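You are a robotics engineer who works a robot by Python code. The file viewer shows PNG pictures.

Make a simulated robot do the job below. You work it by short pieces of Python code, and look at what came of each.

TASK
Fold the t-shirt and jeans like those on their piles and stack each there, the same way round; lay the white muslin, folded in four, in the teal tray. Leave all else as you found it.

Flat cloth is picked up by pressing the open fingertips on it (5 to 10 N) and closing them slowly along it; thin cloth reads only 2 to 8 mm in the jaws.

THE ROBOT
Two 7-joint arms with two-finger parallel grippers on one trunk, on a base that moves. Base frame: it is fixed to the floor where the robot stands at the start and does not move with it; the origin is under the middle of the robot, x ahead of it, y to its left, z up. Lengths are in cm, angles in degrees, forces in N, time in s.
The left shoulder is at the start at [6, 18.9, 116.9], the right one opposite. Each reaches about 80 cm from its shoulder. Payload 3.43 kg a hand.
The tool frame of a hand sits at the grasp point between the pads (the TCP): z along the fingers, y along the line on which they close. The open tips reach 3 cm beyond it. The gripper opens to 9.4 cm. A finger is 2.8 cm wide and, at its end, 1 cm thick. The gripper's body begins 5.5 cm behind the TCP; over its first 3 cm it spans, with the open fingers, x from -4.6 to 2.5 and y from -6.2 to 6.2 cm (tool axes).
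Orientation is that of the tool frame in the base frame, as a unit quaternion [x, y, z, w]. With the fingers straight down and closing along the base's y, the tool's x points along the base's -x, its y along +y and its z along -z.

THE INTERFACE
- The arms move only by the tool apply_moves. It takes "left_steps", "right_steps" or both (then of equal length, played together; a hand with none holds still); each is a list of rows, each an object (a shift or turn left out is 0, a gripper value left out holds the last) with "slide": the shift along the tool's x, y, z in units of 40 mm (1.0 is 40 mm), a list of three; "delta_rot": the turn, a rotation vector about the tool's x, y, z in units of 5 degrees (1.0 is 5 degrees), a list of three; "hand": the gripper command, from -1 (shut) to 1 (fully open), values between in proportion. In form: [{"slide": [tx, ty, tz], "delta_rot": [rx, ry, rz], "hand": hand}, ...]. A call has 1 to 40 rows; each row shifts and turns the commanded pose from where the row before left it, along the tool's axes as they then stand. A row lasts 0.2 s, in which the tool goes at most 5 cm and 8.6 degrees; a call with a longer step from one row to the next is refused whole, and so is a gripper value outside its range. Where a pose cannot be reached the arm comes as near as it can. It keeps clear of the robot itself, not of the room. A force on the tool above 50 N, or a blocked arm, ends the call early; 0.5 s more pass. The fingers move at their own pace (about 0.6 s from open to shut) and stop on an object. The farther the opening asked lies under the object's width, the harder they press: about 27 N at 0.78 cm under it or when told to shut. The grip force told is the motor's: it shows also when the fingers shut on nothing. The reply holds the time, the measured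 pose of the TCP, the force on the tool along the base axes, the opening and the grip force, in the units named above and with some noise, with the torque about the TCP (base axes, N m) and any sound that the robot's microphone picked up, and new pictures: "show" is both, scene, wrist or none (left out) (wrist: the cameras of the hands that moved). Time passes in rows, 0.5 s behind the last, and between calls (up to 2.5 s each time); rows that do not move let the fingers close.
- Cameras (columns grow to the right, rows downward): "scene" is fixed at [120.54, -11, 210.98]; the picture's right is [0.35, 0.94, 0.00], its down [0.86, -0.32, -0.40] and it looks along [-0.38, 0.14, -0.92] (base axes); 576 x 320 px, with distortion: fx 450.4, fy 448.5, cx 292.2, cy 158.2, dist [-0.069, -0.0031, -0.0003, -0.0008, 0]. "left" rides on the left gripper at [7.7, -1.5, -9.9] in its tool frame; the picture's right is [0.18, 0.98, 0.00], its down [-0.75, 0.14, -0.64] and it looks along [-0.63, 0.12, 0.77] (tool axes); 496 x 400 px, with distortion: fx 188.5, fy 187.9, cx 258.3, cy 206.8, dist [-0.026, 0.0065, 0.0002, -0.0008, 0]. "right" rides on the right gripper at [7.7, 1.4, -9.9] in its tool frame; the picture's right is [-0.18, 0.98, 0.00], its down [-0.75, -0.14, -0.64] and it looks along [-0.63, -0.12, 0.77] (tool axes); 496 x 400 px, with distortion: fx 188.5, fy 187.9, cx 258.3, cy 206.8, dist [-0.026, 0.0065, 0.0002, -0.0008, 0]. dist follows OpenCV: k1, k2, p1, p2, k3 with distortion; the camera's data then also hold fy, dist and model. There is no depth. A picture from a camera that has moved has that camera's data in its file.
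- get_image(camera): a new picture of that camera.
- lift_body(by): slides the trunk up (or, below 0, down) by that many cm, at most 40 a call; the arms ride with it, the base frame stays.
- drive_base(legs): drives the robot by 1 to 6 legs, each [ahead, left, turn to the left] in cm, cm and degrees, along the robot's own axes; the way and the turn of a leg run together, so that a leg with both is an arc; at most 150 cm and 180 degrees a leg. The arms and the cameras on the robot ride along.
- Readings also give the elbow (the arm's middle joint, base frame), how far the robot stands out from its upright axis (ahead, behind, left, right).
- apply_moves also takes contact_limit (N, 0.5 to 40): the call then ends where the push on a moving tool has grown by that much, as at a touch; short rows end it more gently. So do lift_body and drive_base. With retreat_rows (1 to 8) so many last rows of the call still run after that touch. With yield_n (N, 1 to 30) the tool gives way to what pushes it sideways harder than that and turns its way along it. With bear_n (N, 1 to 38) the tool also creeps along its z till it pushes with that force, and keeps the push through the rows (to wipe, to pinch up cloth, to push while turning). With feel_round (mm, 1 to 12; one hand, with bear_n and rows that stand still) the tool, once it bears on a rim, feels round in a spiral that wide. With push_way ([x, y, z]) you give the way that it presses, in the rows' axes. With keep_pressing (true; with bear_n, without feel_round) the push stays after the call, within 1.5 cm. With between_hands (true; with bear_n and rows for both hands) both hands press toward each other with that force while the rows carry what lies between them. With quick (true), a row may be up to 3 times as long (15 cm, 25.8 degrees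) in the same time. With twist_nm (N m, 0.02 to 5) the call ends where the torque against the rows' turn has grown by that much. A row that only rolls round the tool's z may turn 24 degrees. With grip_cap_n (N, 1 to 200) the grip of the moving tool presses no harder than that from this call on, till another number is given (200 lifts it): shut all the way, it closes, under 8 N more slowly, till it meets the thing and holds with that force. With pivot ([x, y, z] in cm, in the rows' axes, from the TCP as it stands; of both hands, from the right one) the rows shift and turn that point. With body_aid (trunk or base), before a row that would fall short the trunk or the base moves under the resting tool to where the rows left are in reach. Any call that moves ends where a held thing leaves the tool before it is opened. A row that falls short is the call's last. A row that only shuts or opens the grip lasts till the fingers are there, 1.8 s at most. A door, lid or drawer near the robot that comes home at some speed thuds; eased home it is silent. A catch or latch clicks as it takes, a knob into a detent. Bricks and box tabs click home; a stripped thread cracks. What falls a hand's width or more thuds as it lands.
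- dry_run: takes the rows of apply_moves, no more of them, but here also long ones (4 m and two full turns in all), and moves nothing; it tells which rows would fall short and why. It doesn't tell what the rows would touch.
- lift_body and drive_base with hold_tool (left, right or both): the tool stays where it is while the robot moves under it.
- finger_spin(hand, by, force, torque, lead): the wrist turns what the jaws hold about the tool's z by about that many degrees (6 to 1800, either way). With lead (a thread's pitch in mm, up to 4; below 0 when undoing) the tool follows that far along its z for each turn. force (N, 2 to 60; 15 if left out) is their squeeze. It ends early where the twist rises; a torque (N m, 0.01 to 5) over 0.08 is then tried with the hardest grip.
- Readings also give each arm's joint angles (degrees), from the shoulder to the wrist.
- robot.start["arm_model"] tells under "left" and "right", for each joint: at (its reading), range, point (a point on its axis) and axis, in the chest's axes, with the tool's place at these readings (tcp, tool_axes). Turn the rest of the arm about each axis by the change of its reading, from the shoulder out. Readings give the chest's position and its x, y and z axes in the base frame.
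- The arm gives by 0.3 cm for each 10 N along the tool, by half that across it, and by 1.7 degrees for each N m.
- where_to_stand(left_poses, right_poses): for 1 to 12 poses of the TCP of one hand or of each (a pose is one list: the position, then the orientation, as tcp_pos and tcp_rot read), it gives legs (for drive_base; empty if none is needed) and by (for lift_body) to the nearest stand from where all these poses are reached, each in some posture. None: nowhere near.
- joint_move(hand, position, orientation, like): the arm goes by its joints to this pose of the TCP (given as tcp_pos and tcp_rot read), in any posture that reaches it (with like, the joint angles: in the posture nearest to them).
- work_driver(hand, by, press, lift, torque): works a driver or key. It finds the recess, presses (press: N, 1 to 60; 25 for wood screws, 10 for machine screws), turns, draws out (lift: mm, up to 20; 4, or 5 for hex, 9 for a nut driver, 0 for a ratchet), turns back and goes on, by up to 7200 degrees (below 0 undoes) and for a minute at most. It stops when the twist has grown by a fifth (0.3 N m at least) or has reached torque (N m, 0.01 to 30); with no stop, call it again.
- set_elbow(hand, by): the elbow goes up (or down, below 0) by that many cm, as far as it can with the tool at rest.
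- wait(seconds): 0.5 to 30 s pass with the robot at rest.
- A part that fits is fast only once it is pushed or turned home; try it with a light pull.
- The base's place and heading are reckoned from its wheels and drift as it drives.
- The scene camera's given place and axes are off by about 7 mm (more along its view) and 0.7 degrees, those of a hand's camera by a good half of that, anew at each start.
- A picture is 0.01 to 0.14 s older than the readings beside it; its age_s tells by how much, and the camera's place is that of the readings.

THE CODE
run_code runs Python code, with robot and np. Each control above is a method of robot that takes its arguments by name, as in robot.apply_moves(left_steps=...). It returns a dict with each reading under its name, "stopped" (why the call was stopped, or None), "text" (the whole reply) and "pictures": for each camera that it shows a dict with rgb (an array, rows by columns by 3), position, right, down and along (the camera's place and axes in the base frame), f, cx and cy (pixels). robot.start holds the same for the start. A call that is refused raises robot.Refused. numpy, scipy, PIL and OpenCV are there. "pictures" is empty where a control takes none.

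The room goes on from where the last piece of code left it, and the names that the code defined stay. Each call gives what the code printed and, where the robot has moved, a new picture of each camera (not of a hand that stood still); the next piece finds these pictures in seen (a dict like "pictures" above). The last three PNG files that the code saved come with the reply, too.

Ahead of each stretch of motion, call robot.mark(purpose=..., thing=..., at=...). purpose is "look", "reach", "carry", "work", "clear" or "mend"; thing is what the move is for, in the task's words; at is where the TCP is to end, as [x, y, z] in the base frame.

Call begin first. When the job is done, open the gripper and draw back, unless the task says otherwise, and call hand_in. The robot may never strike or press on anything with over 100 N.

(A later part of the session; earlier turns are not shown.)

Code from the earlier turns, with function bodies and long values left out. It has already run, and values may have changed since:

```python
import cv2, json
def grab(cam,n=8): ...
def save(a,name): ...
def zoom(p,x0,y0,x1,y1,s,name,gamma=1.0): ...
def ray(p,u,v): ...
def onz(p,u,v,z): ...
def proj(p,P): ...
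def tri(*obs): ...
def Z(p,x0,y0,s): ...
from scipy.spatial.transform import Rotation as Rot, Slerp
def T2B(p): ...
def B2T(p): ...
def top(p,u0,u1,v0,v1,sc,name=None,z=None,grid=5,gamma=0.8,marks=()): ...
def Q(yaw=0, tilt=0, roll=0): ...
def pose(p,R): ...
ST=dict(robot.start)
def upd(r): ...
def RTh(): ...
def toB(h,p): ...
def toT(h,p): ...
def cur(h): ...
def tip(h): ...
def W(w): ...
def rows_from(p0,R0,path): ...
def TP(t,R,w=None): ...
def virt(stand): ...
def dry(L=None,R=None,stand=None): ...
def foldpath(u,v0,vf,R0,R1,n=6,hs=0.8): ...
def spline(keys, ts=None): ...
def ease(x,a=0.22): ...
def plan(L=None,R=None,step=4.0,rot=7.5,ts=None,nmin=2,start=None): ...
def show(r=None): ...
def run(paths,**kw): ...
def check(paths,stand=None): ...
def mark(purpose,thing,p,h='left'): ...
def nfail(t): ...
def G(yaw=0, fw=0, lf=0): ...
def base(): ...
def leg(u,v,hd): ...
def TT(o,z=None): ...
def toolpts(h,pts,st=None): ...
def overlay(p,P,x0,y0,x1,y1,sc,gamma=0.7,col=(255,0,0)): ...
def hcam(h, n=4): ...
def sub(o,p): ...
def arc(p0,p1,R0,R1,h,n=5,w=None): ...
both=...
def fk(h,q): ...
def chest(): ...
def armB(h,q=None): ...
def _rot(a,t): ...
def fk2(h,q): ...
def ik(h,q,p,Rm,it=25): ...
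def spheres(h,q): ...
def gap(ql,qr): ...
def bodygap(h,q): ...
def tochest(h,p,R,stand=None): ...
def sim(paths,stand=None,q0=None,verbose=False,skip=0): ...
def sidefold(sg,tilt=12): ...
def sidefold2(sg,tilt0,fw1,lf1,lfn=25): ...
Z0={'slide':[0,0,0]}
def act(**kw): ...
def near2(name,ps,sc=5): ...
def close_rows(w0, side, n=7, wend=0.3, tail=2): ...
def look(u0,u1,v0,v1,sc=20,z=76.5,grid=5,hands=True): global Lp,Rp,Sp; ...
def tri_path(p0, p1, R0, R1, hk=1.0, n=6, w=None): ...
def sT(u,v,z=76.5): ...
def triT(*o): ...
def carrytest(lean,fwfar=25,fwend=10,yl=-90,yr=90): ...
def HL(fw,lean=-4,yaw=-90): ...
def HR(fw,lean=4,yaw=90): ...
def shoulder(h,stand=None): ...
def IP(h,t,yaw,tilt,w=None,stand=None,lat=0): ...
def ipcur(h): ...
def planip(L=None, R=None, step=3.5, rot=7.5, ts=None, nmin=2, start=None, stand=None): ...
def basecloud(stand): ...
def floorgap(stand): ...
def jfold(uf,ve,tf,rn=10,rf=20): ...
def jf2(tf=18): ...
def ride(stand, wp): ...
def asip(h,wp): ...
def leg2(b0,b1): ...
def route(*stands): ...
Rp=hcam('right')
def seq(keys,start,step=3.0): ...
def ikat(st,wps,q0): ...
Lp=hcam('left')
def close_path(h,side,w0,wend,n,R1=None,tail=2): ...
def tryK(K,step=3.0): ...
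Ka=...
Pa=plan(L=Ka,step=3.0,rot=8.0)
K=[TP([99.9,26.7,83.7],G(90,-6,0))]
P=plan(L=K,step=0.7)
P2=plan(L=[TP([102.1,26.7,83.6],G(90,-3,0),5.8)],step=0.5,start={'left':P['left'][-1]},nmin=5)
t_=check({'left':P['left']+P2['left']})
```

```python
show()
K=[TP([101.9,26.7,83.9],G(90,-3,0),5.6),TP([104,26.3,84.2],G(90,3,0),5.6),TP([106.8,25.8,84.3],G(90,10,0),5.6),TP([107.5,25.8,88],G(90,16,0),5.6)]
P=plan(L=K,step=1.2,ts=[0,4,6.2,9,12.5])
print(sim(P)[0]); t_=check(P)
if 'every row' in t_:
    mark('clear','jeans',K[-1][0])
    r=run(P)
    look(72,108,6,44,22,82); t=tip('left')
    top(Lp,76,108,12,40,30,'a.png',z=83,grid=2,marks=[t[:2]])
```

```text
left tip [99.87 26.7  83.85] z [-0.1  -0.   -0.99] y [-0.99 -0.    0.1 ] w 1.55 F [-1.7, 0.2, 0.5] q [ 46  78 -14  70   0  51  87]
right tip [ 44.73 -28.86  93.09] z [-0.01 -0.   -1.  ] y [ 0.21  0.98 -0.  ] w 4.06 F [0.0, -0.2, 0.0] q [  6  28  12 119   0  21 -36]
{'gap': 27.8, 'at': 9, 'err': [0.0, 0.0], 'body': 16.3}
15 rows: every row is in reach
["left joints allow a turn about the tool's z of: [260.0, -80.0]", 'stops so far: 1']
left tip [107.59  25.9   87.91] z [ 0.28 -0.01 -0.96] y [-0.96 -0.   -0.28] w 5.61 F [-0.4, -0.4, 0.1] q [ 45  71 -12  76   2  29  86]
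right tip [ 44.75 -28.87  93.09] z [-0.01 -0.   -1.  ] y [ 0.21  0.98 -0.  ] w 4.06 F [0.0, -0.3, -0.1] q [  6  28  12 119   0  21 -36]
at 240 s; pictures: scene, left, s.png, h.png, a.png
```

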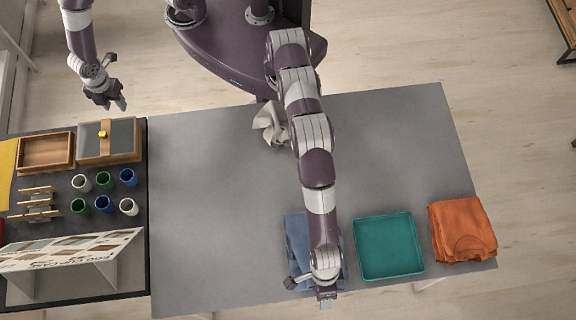

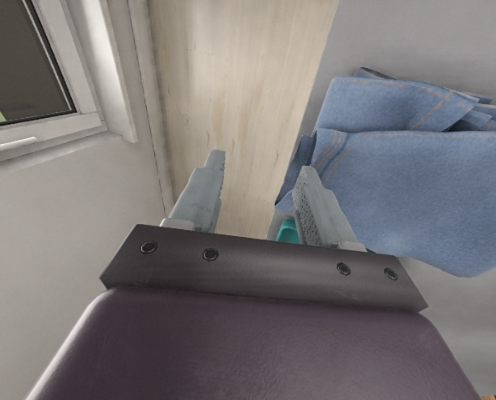

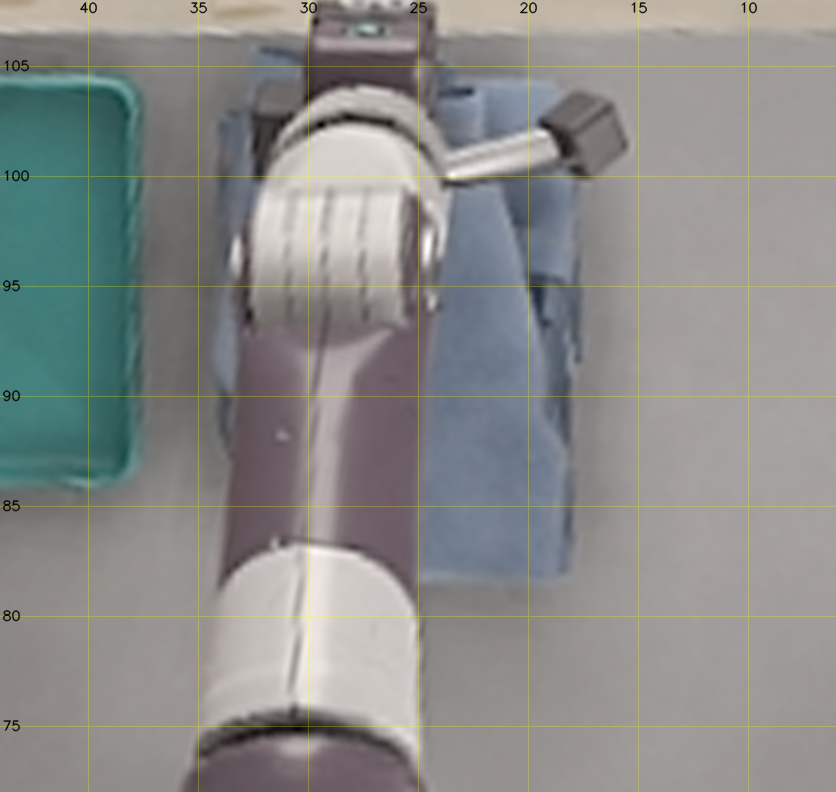

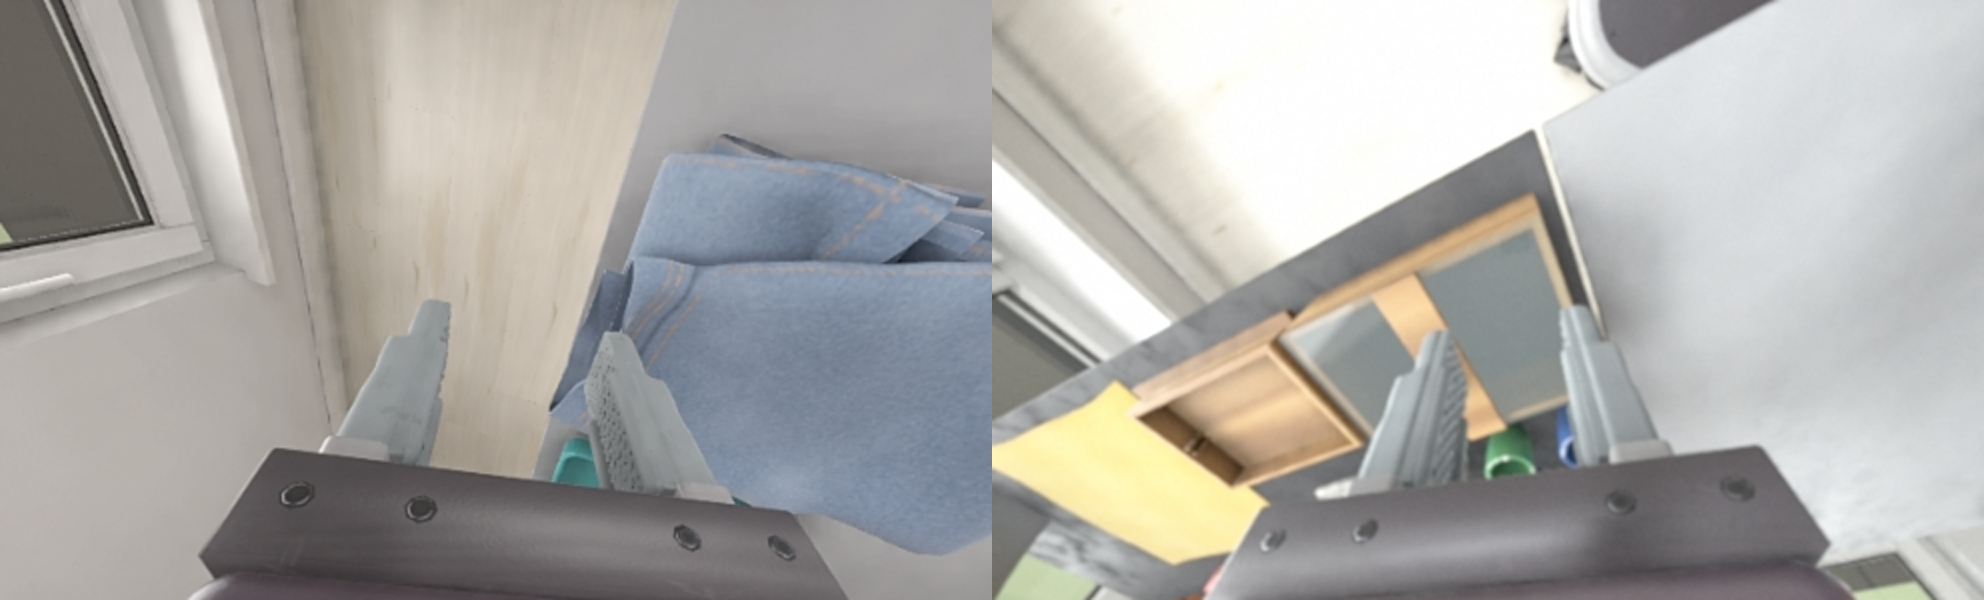

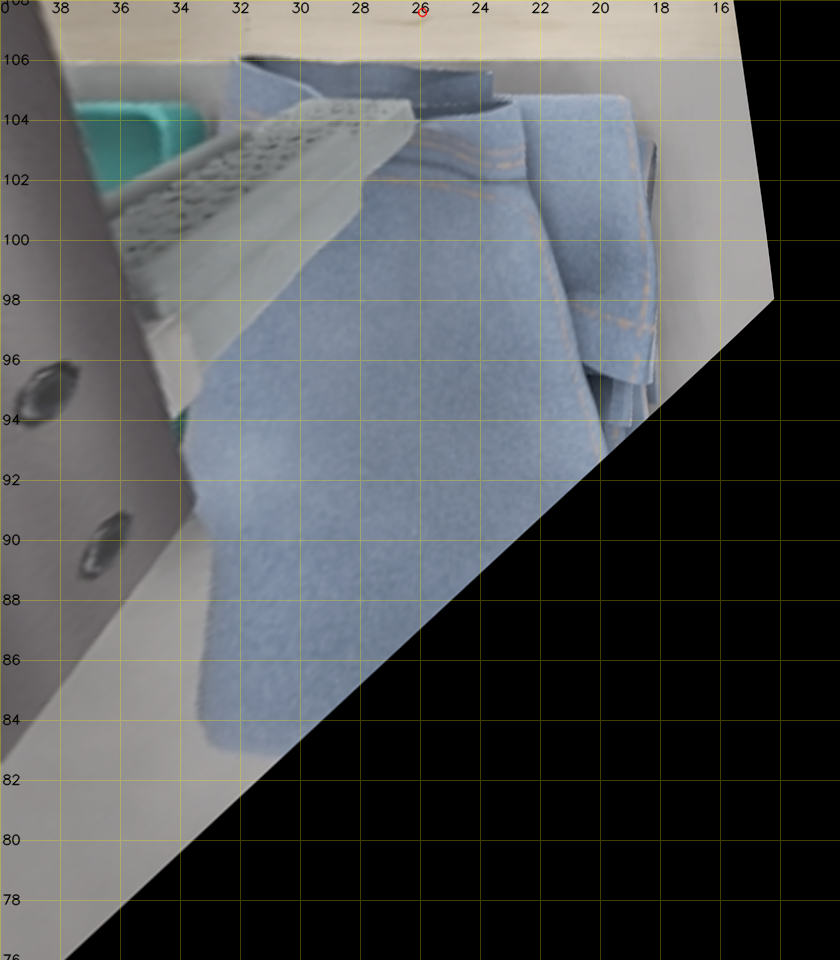

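```python
st=(13,22,10,0)
wp=ride(st,TP([50,38,93],G(-25,0,0),3.6))
print(wp[0].round(1), asip('left',wp), ipcur('left'))
e=asip('left',wp)
K=[(98,22,94,55,10,0,5.0),(80,9,95,-15,2,0,4.2),e]
P=planip(L=K,step=4,rot=8.2); print(sim(P)[0]); t_=check(P)
legs=route(st)
b=base()
for k in np.linspace(0,1,6):
    lg=np.array(legs[0])*k; p=np.array(b,float)
    for i in range(20):
        p[:2]+=Rot.from_euler('z',p[2]+lg[2]/40,degrees=True).apply([lg[0]/20,lg[1]/20,0])[:2]; p[2]+=lg[2]/20
    print(p.round(1),[(Rot.from_euler('z',p[2]-b[2],degrees=True).apply(np.array(x)-[b[0],b[1],0])+[p[0],p[1],0]).round(1).tolist() for x in (e[:3],tip('right'))])
```

```text
[66.9 -5.9 96. ] (np.float64(66.8517508597359), np.float64(-5.879614795766166), np.float64(93.00000000000003), np.float64(-77.60000000000002), np.float64(0.0), np.float64(0.0), 3.6) [107.59242607  25.9005088   87.90724833  89.85197972  16.04691619
  -0.89956776]
{'gap': 17.4, 'at': 26, 'err': [0.0, 0.0], 'body': 13.6}
27 rows: every row is in reach
legs [[-20.9, 2.7, 52.6]] gap to feet, column to edge (8.9, 5.4)
[ 31.7  13.8 -42.6] [[66.9, -5.9, 93.0], [44.7, -28.9, 93.1]]
[ 28.7  16.8 -32.1] [[66.9, 3.8, 93.0], [49.3, -22.8, 93.1]]
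[ 25.2  19.1 -21.6] [[65.1, 13.4, 93.0], [52.7, -16.0, 93.1]]
[ 21.3  20.8 -11. ] [[61.6, 22.5, 93.0], [54.8, -8.7, 93.1]]
[17.2 21.8 -0.5] [[56.5, 30.8, 93.0], [55.5, -1.1, 93.1]]
[13. 22. 10.] [[50.0, 38.0, 93.0], [54.8, 6.5, 93.1]]
at 240 s; pictures: scene
```

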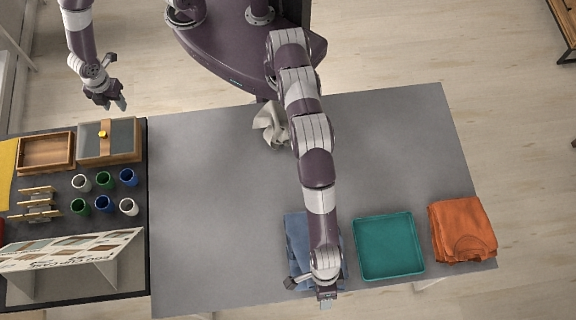

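```python
mark('clear','jeans',wp[0])
r=run(P)
Sp=grab('scene',12); top(Sp,76,110,10,84,16,'s.png',z=83,grid=5)
Lp=hcam('left'); M1=Lp; MS=Sp
top(Sp,36,62,8,34,36,'a.png',z=78,grid=0)
```

```text
["left joints allow a turn about the tool's z of: [150.0, -190.0]", 'stops so far: 1']
left tip [67.   -6.06 92.84] z [-0.  0. -1.] y [0.98 0.22 0.  ] w 3.53 F [-0.5, -0.5, 0.3] q [-16  36   2 121   0  22 -18]
right tip [ 44.66 -28.96  93.07] z [-0. -0. -1.] y [ 0.21  0.98 -0.  ] w 4.06 F [0.0, -0.1, 0.0] q [  6  28  12 119   0  21 -36]
at 247 s; pictures: scene, left, s.png, a.png
```

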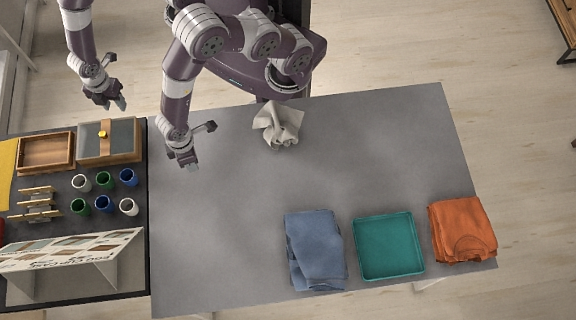

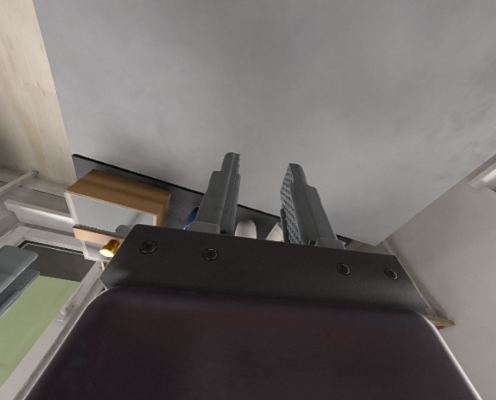

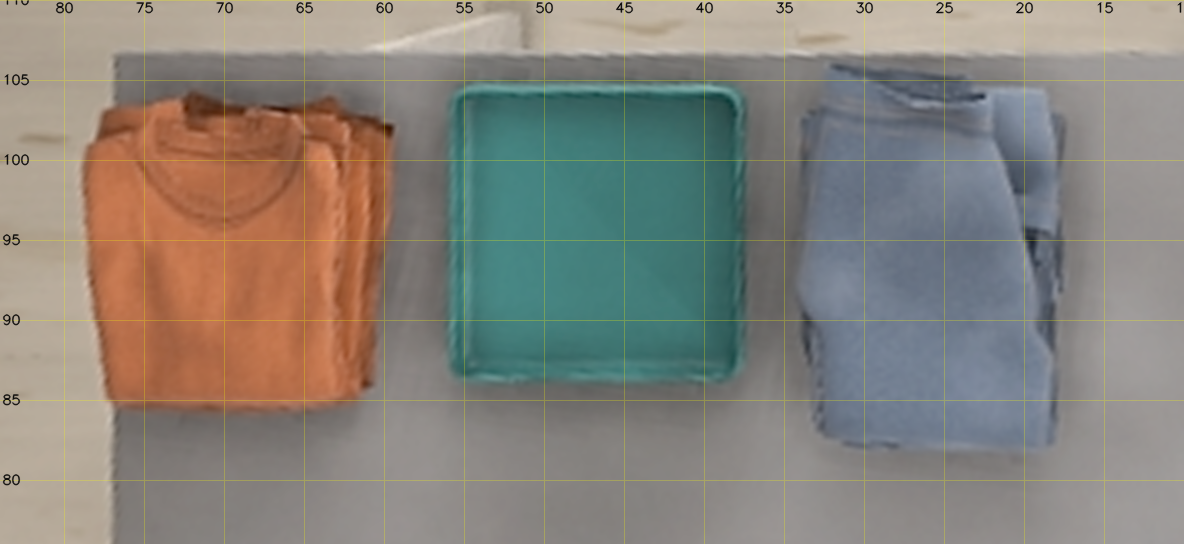

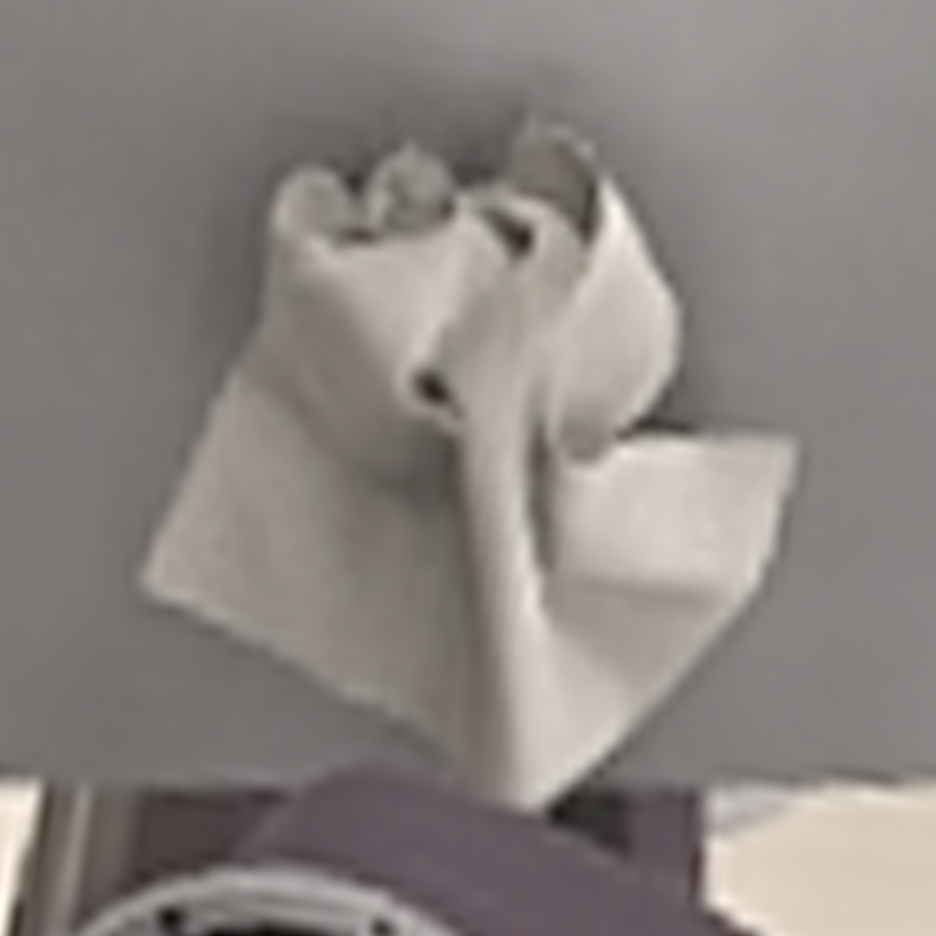

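```python
legs=route(st)
mark('reach','white muslin',[50,38,96])
r=upd(robot.drive_base(legs=legs)); show(r); print(base())
look(34,64,4,38,26,77.5); M2=Lp; M3=Rp; MS=Sp
```

```text
legs [[-20.9, 2.7, 52.6]] gap to feet, column to edge (8.9, 5.4)
left tip [50.13 37.75 92.82] z [-0.  0. -1.] y [ 0.42  0.91 -0.  ] w 3.53 F [-0.3, -0.4, 0.3] q [-16  36   2 121   0  22 -18]
right tip [54.32  6.83 93.01] z [-0. -0. -1.] y [-0.65  0.76 -0.  ] w 4.06 F [0.1, 0.0, 0.1] q [  6  28  12 119  -1  21 -36]
(np.float64(12.602735986142964), np.float64(22.076127439140077), np.float64(9.7))
at 249 s; pictures: scene, right, left, s.png, h.png
```

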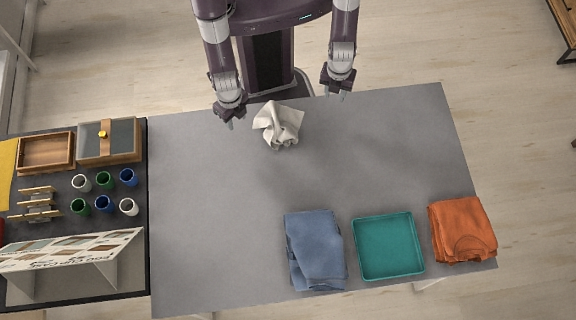

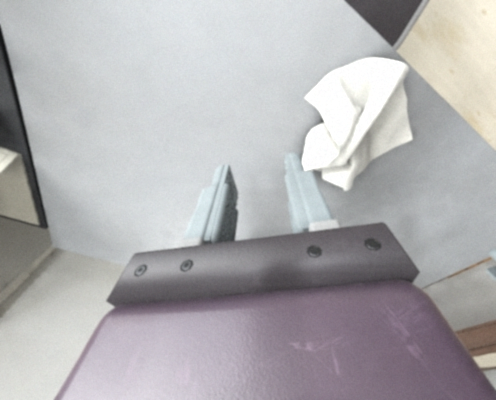

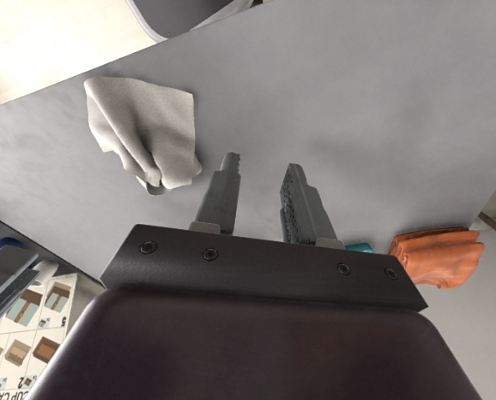

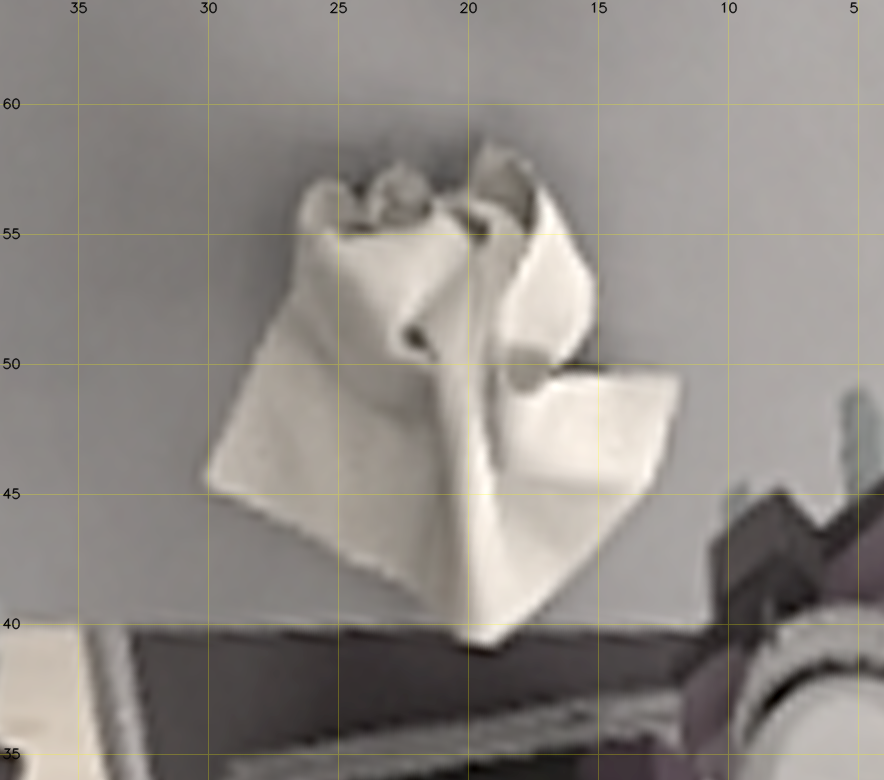

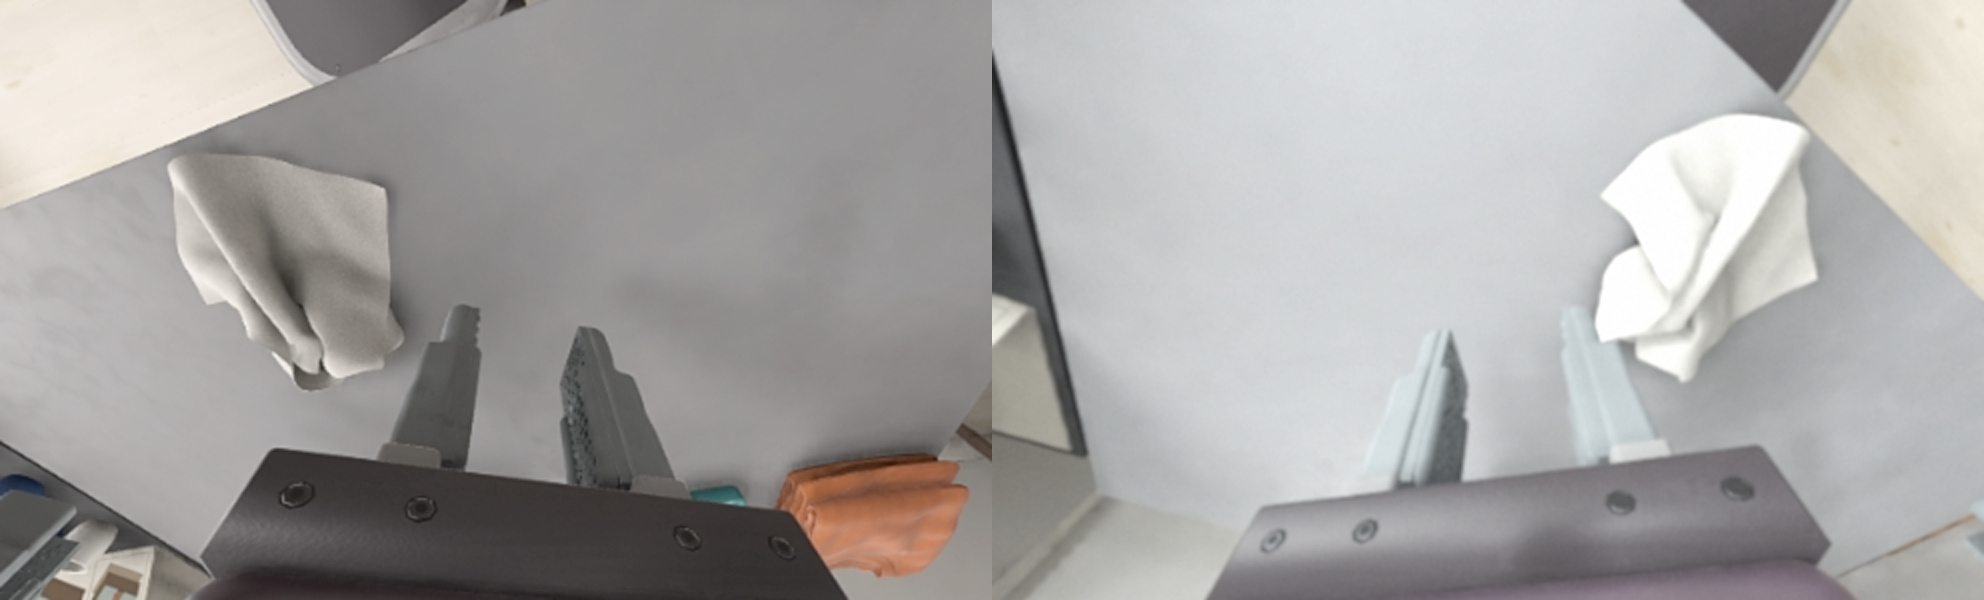

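```python
M2=hcam('left',12); M3=hcam('right',12); MS=grab('scene',16)
def enh(p,x0,y0,x1,y1,s,lo,hi,g=1.0):
    a=p['rgb'][y0:y1,x0:x1].astype(np.float32); a=cv2.resize(a,None,fx=s,fy=s,interpolation=cv2.INTER_CUBIC)
    return (255*np.clip((a-lo)/(hi-lo),0,1)**g).astype(np.uint8)
save(enh(M2,70,60,215,205,7,60,220),'a.png'); save(enh(M3,285,50,430,195,7,170,256,1.6),'b.png'); save(enh(MS,240,90,320,160,12,70,240),'c.png')
```

```text
at 249 s; pictures: a.png, b.png, c.png
```

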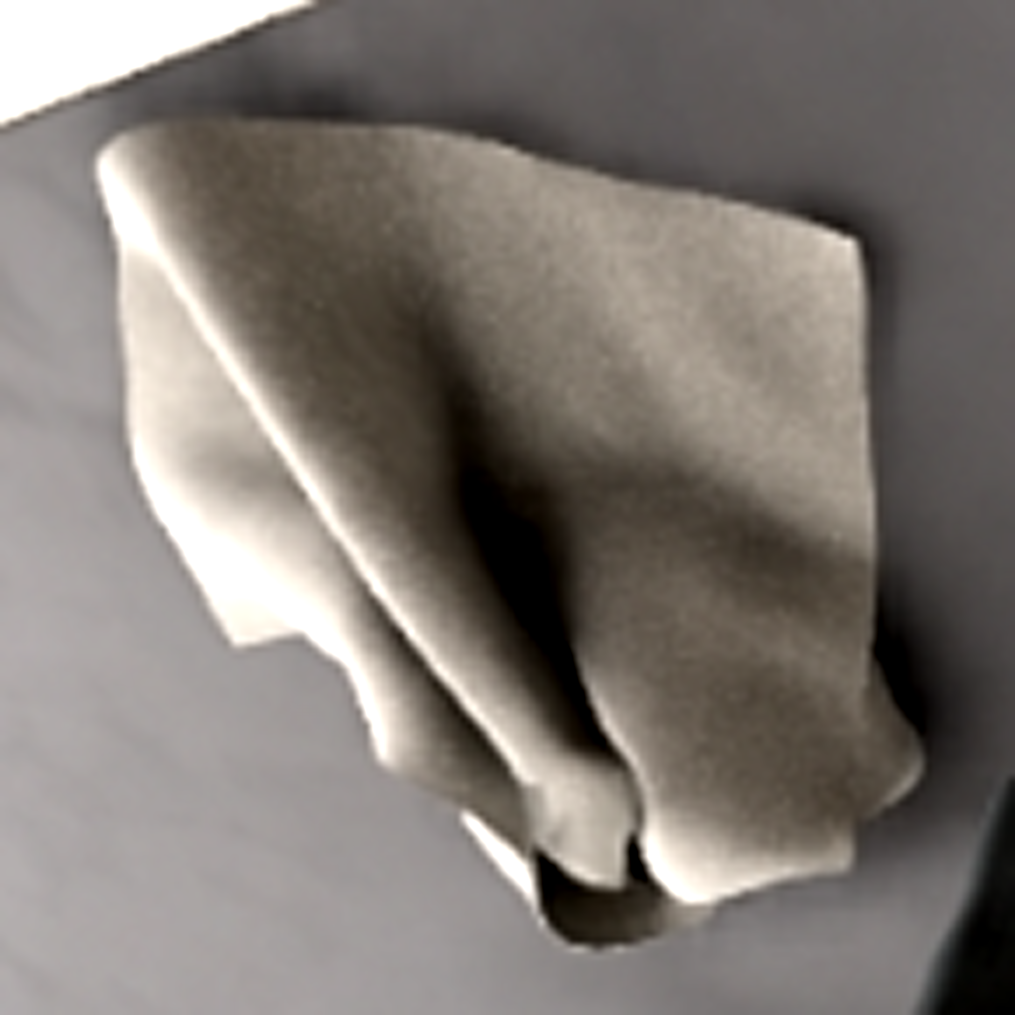

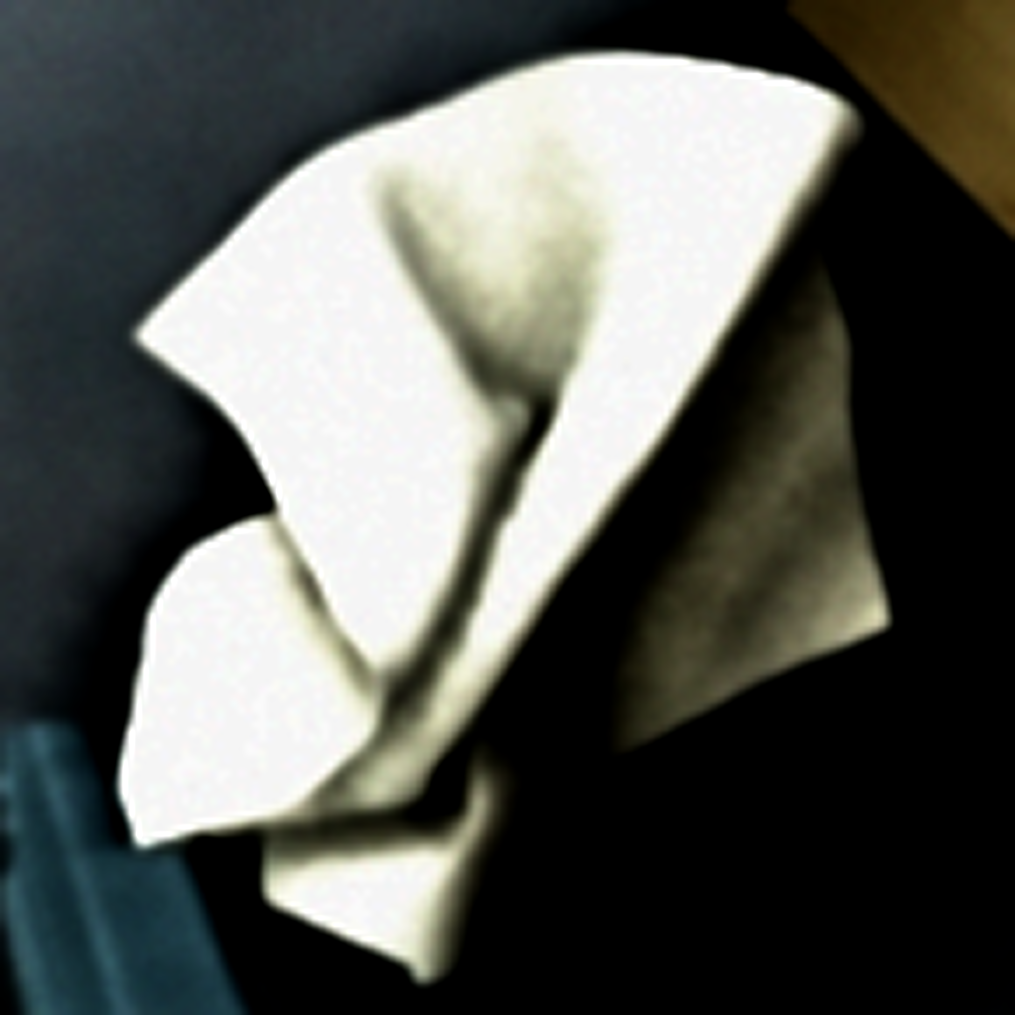

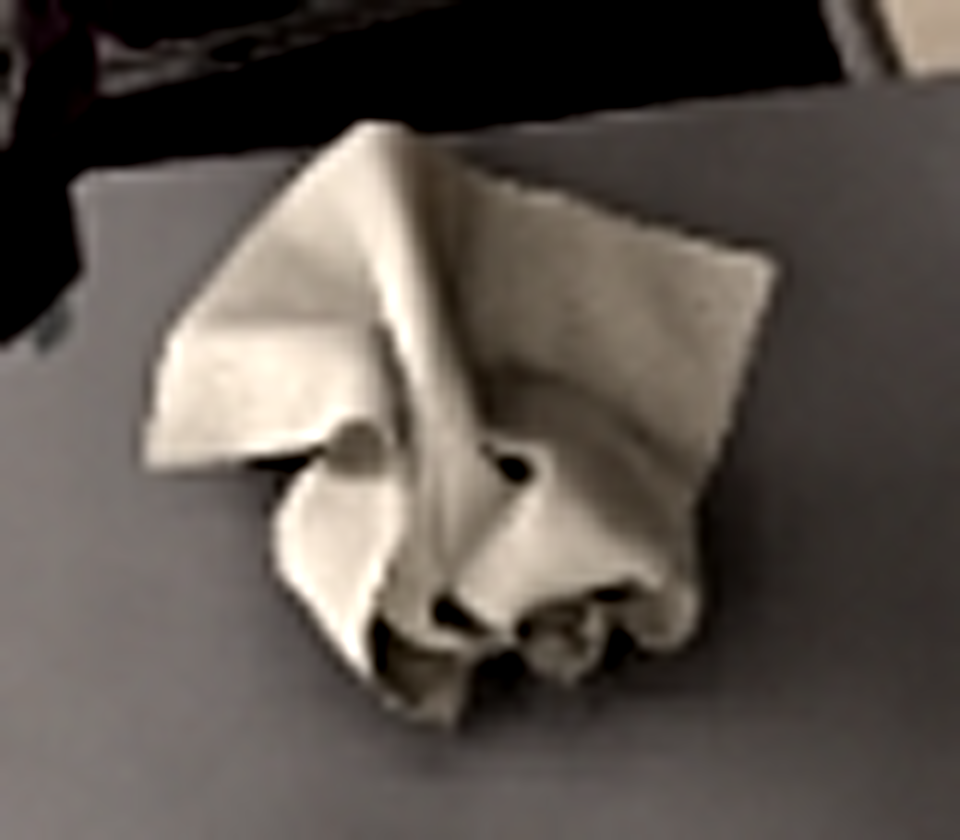

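```python
zl=Z(M2,70,60,7); zr=Z(M3,285,50,7); zs=Z(MS,240,90,12)
pts={'A':((857,240),(890,625),(775,262)),'B':((237,642),(135,335),(150,465)),'apex':((105,150),(850,105),(378,122))}
for k,(a,b,c) in pts.items():
    print(k,'LR',triT(zl(*a),zr(*b)),'LS',triT(zl(*a),zs(*c)),'RS',triT(zr(*b),zs(*c)))
    print('   on z=76.3: L',TT(zl(*a),76.3),'R',TT(zr(*b),76.3),'S',TT(zs(*c),76.3))
# edge points, seen from each side, put on the table plane
print([TT(zl(*x),76.4).tolist() for x in((857,240),(740,200),(600,172),(440,130),(300,122))])
print([TT(zr(*x),76.4).tolist() for x in((135,335),(230,240),(320,152),(440,100),(560,57),(700,60))])
# table's near edge as seen by the hands (drift check)
print([TT((M2,x,y),76).tolist() for x,y in((0,104),(120,55),(260,4))],[TT((M3,x,y),76).tolist() for x,y in((345,0),(420,72),(495,148))])
```

```text
A LR (array([44.96, 29.6 , 76.12]), [0.12, 0.12]) LS (array([45.1 , 30.08, 77.06]), [0.18, 0.18]) RS (array([44.61, 30.28, 75.54]), [0.22, 0.22])
   on z=76.3: L [45.06 29.67] R [44.86 29.41] S [44.8  30.31]
B LR (array([48.93, 11.08, 75.49]), [0.01, 0.01]) LS (array([48.8 , 11.94, 76.35]), [0.05, 0.05]) RS (array([48.7 , 11.52, 75.55]), [0.5, 0.5])
   on z=76.3: L [48.78 11.85] R [48.89 10.86] S [48.82 11.97]
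apex LR (array([40.18, 18.52, 78.63]), [0.13, 0.13]) LS (array([40.51, 19.49, 79.69]), [0.13, 0.13]) RS (array([39.41, 19.51, 77.2 ]), [0.26, 0.26])
   on z=76.3: L [40.06 16.74] R [39.39 19.83] S [38.6  19.66]
[[45.05, 29.7], [43.87, 27.87], [42.79, 25.56], [41.43, 23.08], [40.65, 20.66]]
[[48.89, 10.84], [46.7, 11.41], [44.8, 11.93], [43.13, 13.27], [41.6, 14.66], [40.37, 16.86]]
[[39.23, 2.66], [38.96, 22.94], [39.1, 40.65]] [[39.11, 8.96], [38.86, 22.33], [38.68, 43.35]]
at 249 s; pictures: none, as the robot has not moved
```

```python
cA=np.array([46.3,27.65]); cB=np.array([48.05,13.2])
KL=[(48.5,33,87,-75,0,0,3.2),(cA[0],cA[1],80,-115,0,0,3.1)]
KR=[(51,9,87,110,0,0,3.4),(cB[0],cB[1],80,168,0,0,3.1)]
P=planip(L=KL,R=KR,step=3,rot=8.2)
Pd={'left':P['left']+[TP([*cA,76.2],Q(-115))],'right':P['right']+[TP([*cB,76.5],Q(168))]}
print(sim(Pd,verbose=True)[0]); check(Pd)
```

```text
0 17.4 [0. 0.] 16.1 [-16.  36.   2. 121.   0.  22. -19.] [  6.  29.  12. 119.  -1.  21. -36.]
1 17.3 [0. 0.] 16.2 [-17.  36.   2. 121.   0.  21. -21.] [  6.  29.  12. 119.  -1.  20. -39.]
2 17.2 [0. 0.] 16.4 [-17.  36.   2. 121.   0.  21. -24.] [  6.  29.  12. 119.  -1.  19. -44.]
3 17.0 [0. 0.] 16.6 [-18.  37.   3. 121.   0.  20. -28.] [  5.  29.  13. 120.  -1.  18. -50.]
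4 16.8 [0. 0.] 17.0 [-19.  38.   3. 121.   0.  19. -33.] [  5.  30.  13. 120.  -1.  17. -58.]
5 16.6 [0. 0.] 17.2 [-20.  39.   3. 121.   0.  18. -38.] [  4.  30.  14. 120.  -1.  15. -65.]
6 16.4 [0. 0.] 16.5 [-21.  39.   4. 120.   0.  16. -43.] [  4.  31.  15. 121.  -1.  13. -73.]
7 16.2 [0. 0.] 15.9 [-22.  40.   4. 120.   0.  15. -48.] [  3.  32.  16. 121.  -1.  12. -80.]
8 16.1 [0. 0.] 15.4 [-23.  41.   5. 120.   0.  14. -52.] [  3.  33.  16. 121.  -1.  10. -88.]
9 15.5 [0. 0.] 14.9 [-24.  42.   5. 119.  -0.  13. -57.] [  2.  34.  17. 121.  -1.   8. -95.]
10 14.3 [0. 0.] 14.5 [-25.  44.   6. 119.  -0.  12. -61.] [   1.   35.   18.  121.   -2.    6. -102.]
11 12.8 [0. 0.] 14.2 [-26.  45.   6. 118.  -0.  10. -66.] [   0.   36.   18.  121.   -2.    5. -108.]
12 10.8 [0. 0.] 14.1 [-27.  46.   7. 118.  -0.   9. -70.] [  -1.   37.   19.  121.   -4.    3. -114.]
13 8.9 [0. 0.] 14.1 [-29.  48.   7. 117.  -0.   8. -75.] [  -2.   39.   20.  120.   -6.    1. -119.]
14 6.9 [0. 0.] 14.1 [-30.  49.   8. 116.  -0.   7. -79.] [  -3.   40.   22.  119.  -10.   -0. -122.]
15 5.0 [0. 0.] 14.0 [-32.  51.   8. 115.  -0.   6. -83.] [  -5.   37.   31.  113.  -11.   -0. -128.]
16 3.5 [0. 0.] 14.0 [-33.  52.   8. 114.  -0.   5. -86.] [  -6.   35.   37.  109.  -13.   -0. -131.]
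17 2.4 [0. 0.] 14.0 [-34.  53.   9. 114.  -0.   4. -88.] [  -7.   34.   40.  106.  -14.    0. -133.]
18 1.8 [0. 0.] 14.0 [-34.  54.   9. 113.  -0.   4. -90.] [  -8.   34.   42.  105.  -16.   -0. -134.]
19 1.6 [0. 0.] 14.0 [-34.  54.   9. 113.  -0.   4. -90.] [  -8.   33.   43.  104.  -16.    0. -134.]
20 1.6 [0. 0.] 15.0 [-34.  61.  10. 109.   0.   1. -91.] [  -8.   35.   53.   92.  -16.   -0. -135.]
{'gap': 1.6, 'at': 19, 'err': [0.0, 0.0], 'body': 14.0}
21 rows: every row is in reach
at 249 s; pictures: scene
```

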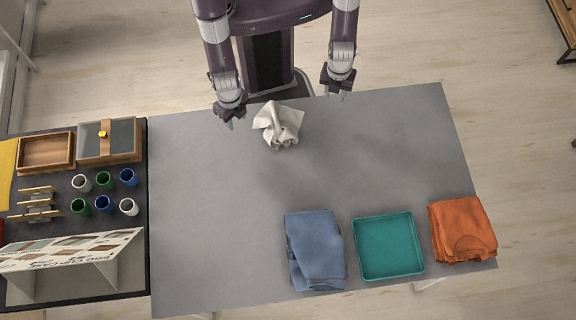

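```python
KL=[(48.5,33,87,-75,0,0,3.2),(cA[0],cA[1],79.2,-115,0,0,3.1)]
KR=[(52,6.5,88,100,0,0,3.4),(49.5,7.5,83,150,0,0,3.1)]
P=planip(L=KL,R=KR,step=3,rot=8.2)
s_=sim(P)[0]; print(s_); t_=check(P)
if 'every row' in t_ and s_['gap']>3:
    mark('reach','white muslin',[cA[0],cA[1],79.2])
    r=run(P)
    Lp=hcam('left'); Rp=hcam('right'); both(Lp,Rp,'h.png')
    t=tip('left'); y=cur('left')[1].apply([0,1,0])*ST['left_width']/2; x=cur('left')[1].apply([1,0,0])*1.2
    top(Lp,39,55,20,36,50,'a.png',z=76.3,grid=1,marks=[(t+a*y+b*x)[:2] for a in(-1,1) for b in(-1,1)])
```

```text
{'gap': 8.1, 'at': 17, 'err': [0.0, 0.0], 'body': 14.1}
18 rows: every row is in reach
["left joints allow a turn about the tool's z of: [90.0, -270.0]", "right joints allow a turn about the tool's z of: [360.0, -190.0]", 'stops so far: 1']
left tip [46.23 27.68 79.19] z [ 0.  0. -1.] y [ 0.91 -0.42  0.  ] w 3.23 F [0.1, -0.7, -0.1] q [-34  55  11 112  -2   3 -89]
right tip [49.42  7.51 83.01] z [ 0. -0. -1.] y [-0.5  -0.86 -0.  ] w 3.14 F [0.3, 0.0, 0.0] q [   4   35   30  115  -13    0 -131]
at 254 s; pictures: scene, right, left, h.png, a.png
```

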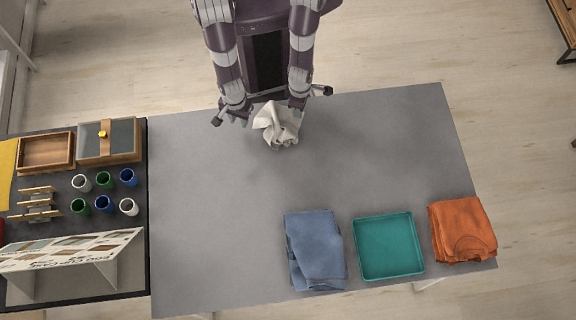

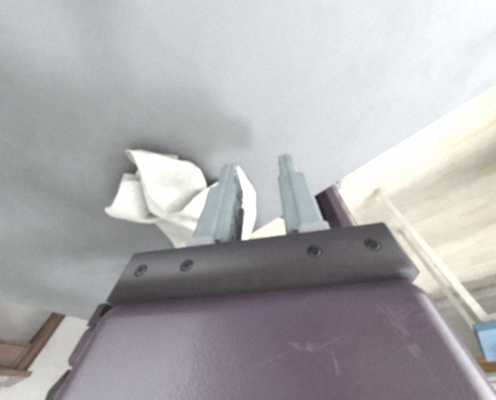

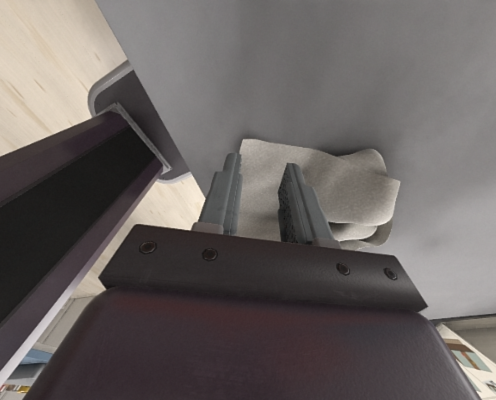

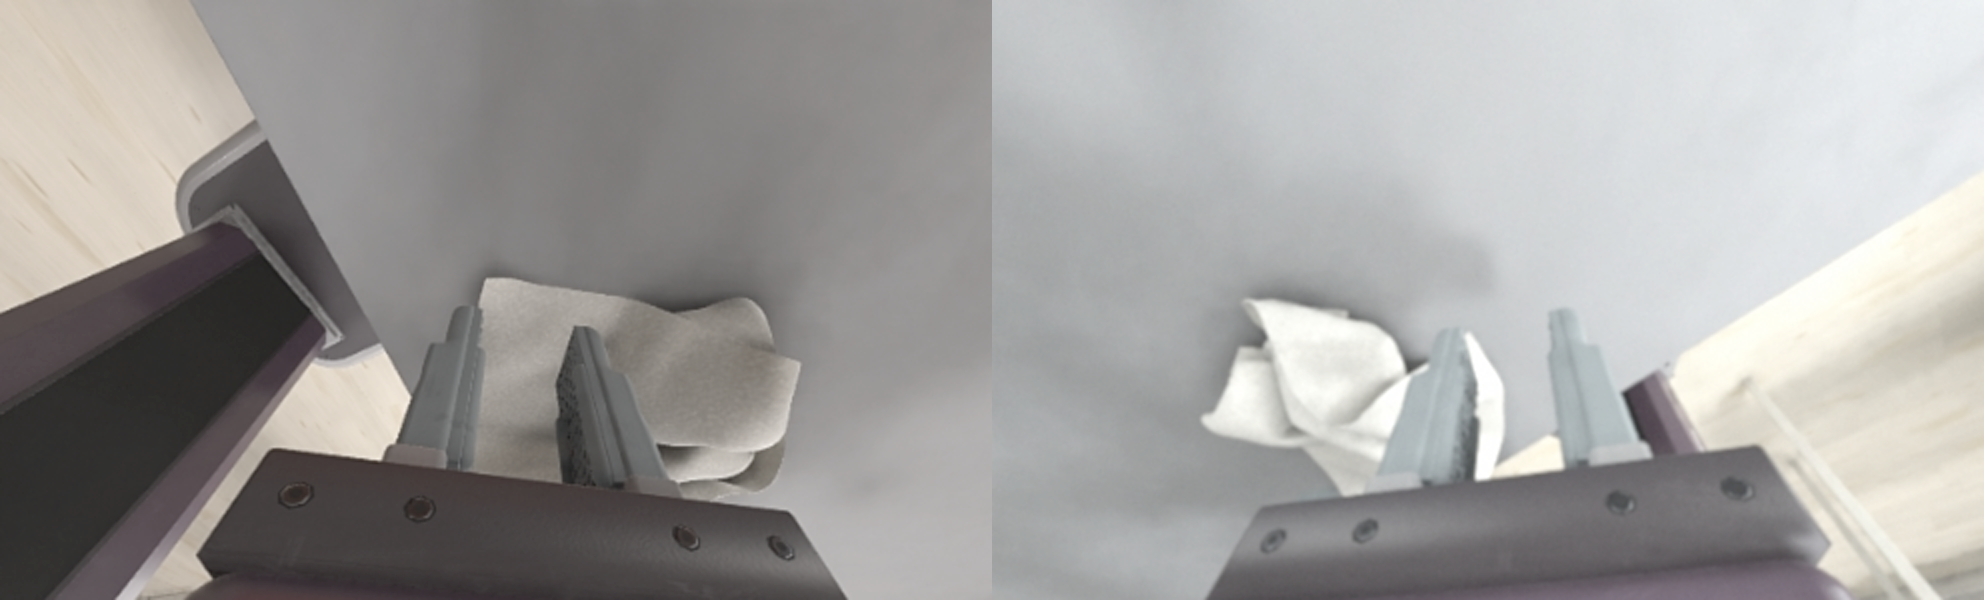

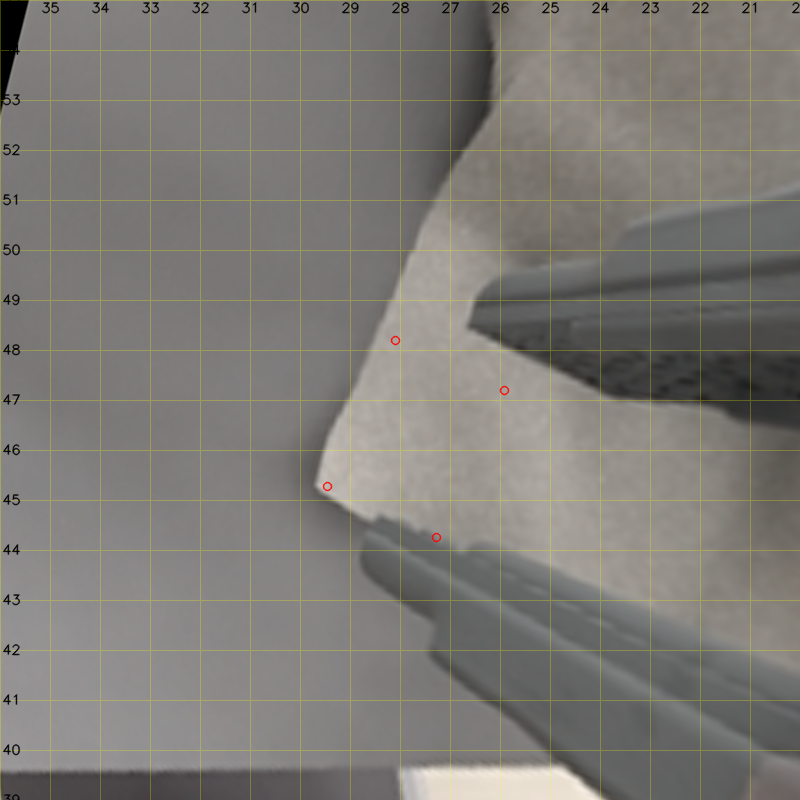

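```python
mark('reach','white muslin',[46.65,27.45,79.2])
P=plan(L=[TP([46.65,27.45,77.1],Q(-115))],step=1.2)
r=run(P)
r=act(left_steps=[Z0]*7,bear_n=7)
zoom(hcam('left'),180,90,360,240,5,'a.png',0.8)
```

```text
["left joints allow a turn about the tool's z of: [90.0, -280.0]", 'stops so far: 1']
left tip [46.66 27.43 77.11] z [-0.  0. -1.] y [ 0.91 -0.42 -0.  ] w 3.23 F [0.1, -0.6, 0.2] q [-34  58  11 108  -2   3 -88]
right tip [49.46  7.49 82.99] z [ 0.  0. -1.] y [-0.5  -0.86  0.  ] w 3.14 F [0.3, -0.2, 0.0] q [   4   35   29  116  -13    0 -131]
left tip [46.73 27.43 76.1 ] z [-0.  0. -1.] y [ 0.91 -0.42 -0.01] w 3.14 F [-0.3, -1.2, 8.2] q [-34  60  11 106  -1   2 -89]
right tip [49.43  7.48 82.98] z [ 0.  0. -1.] y [-0.5  -0.86 -0.  ] w 3.14 F [0.3, 0.0, 0.0] q [   4   36   29  116  -13    0 -131]
at 256 s; pictures: scene, left, a.png
```

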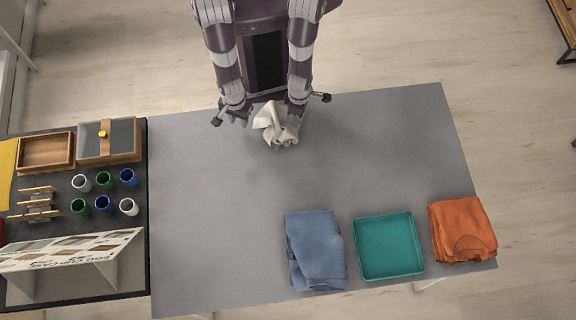

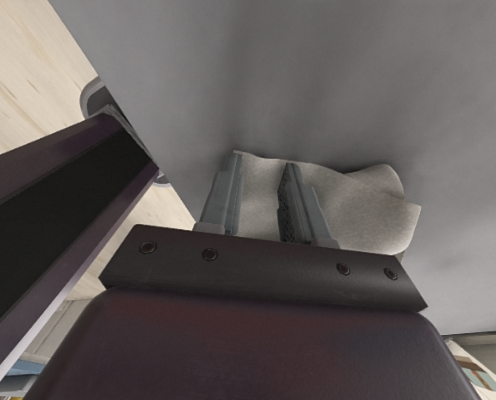

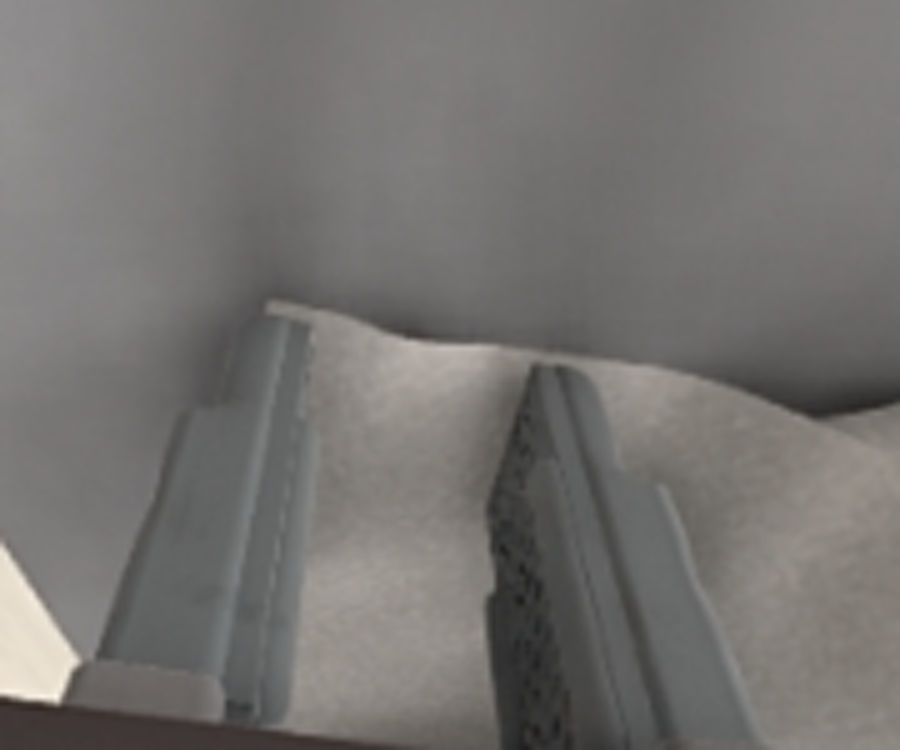

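```python
mark('work','white muslin',[48,26.8,79.1])
r=act(left_steps=close_rows(3.14,+1,n=8,wend=0.2),bear_n=7)
zoom(hcam('left'),180,90,360,240,5,'a.png',0.8)
```

```text
left tip [47.97 26.85 76.09] z [-0.  0. -1.] y [ 0.91 -0.42 -0.  ] w 0.23 F [-0.2, 0.6, 5.0] q [-34  61  10 104  -1   5 -89]
right tip [49.43  7.5  82.99] z [ 0.  0. -1.] y [-0.5  -0.86  0.  ] w 3.14 F [0.2, -0.1, 0.0] q [   4   36   28  116  -13    0 -131]
at 263 s; pictures: scene, left, a.png
```

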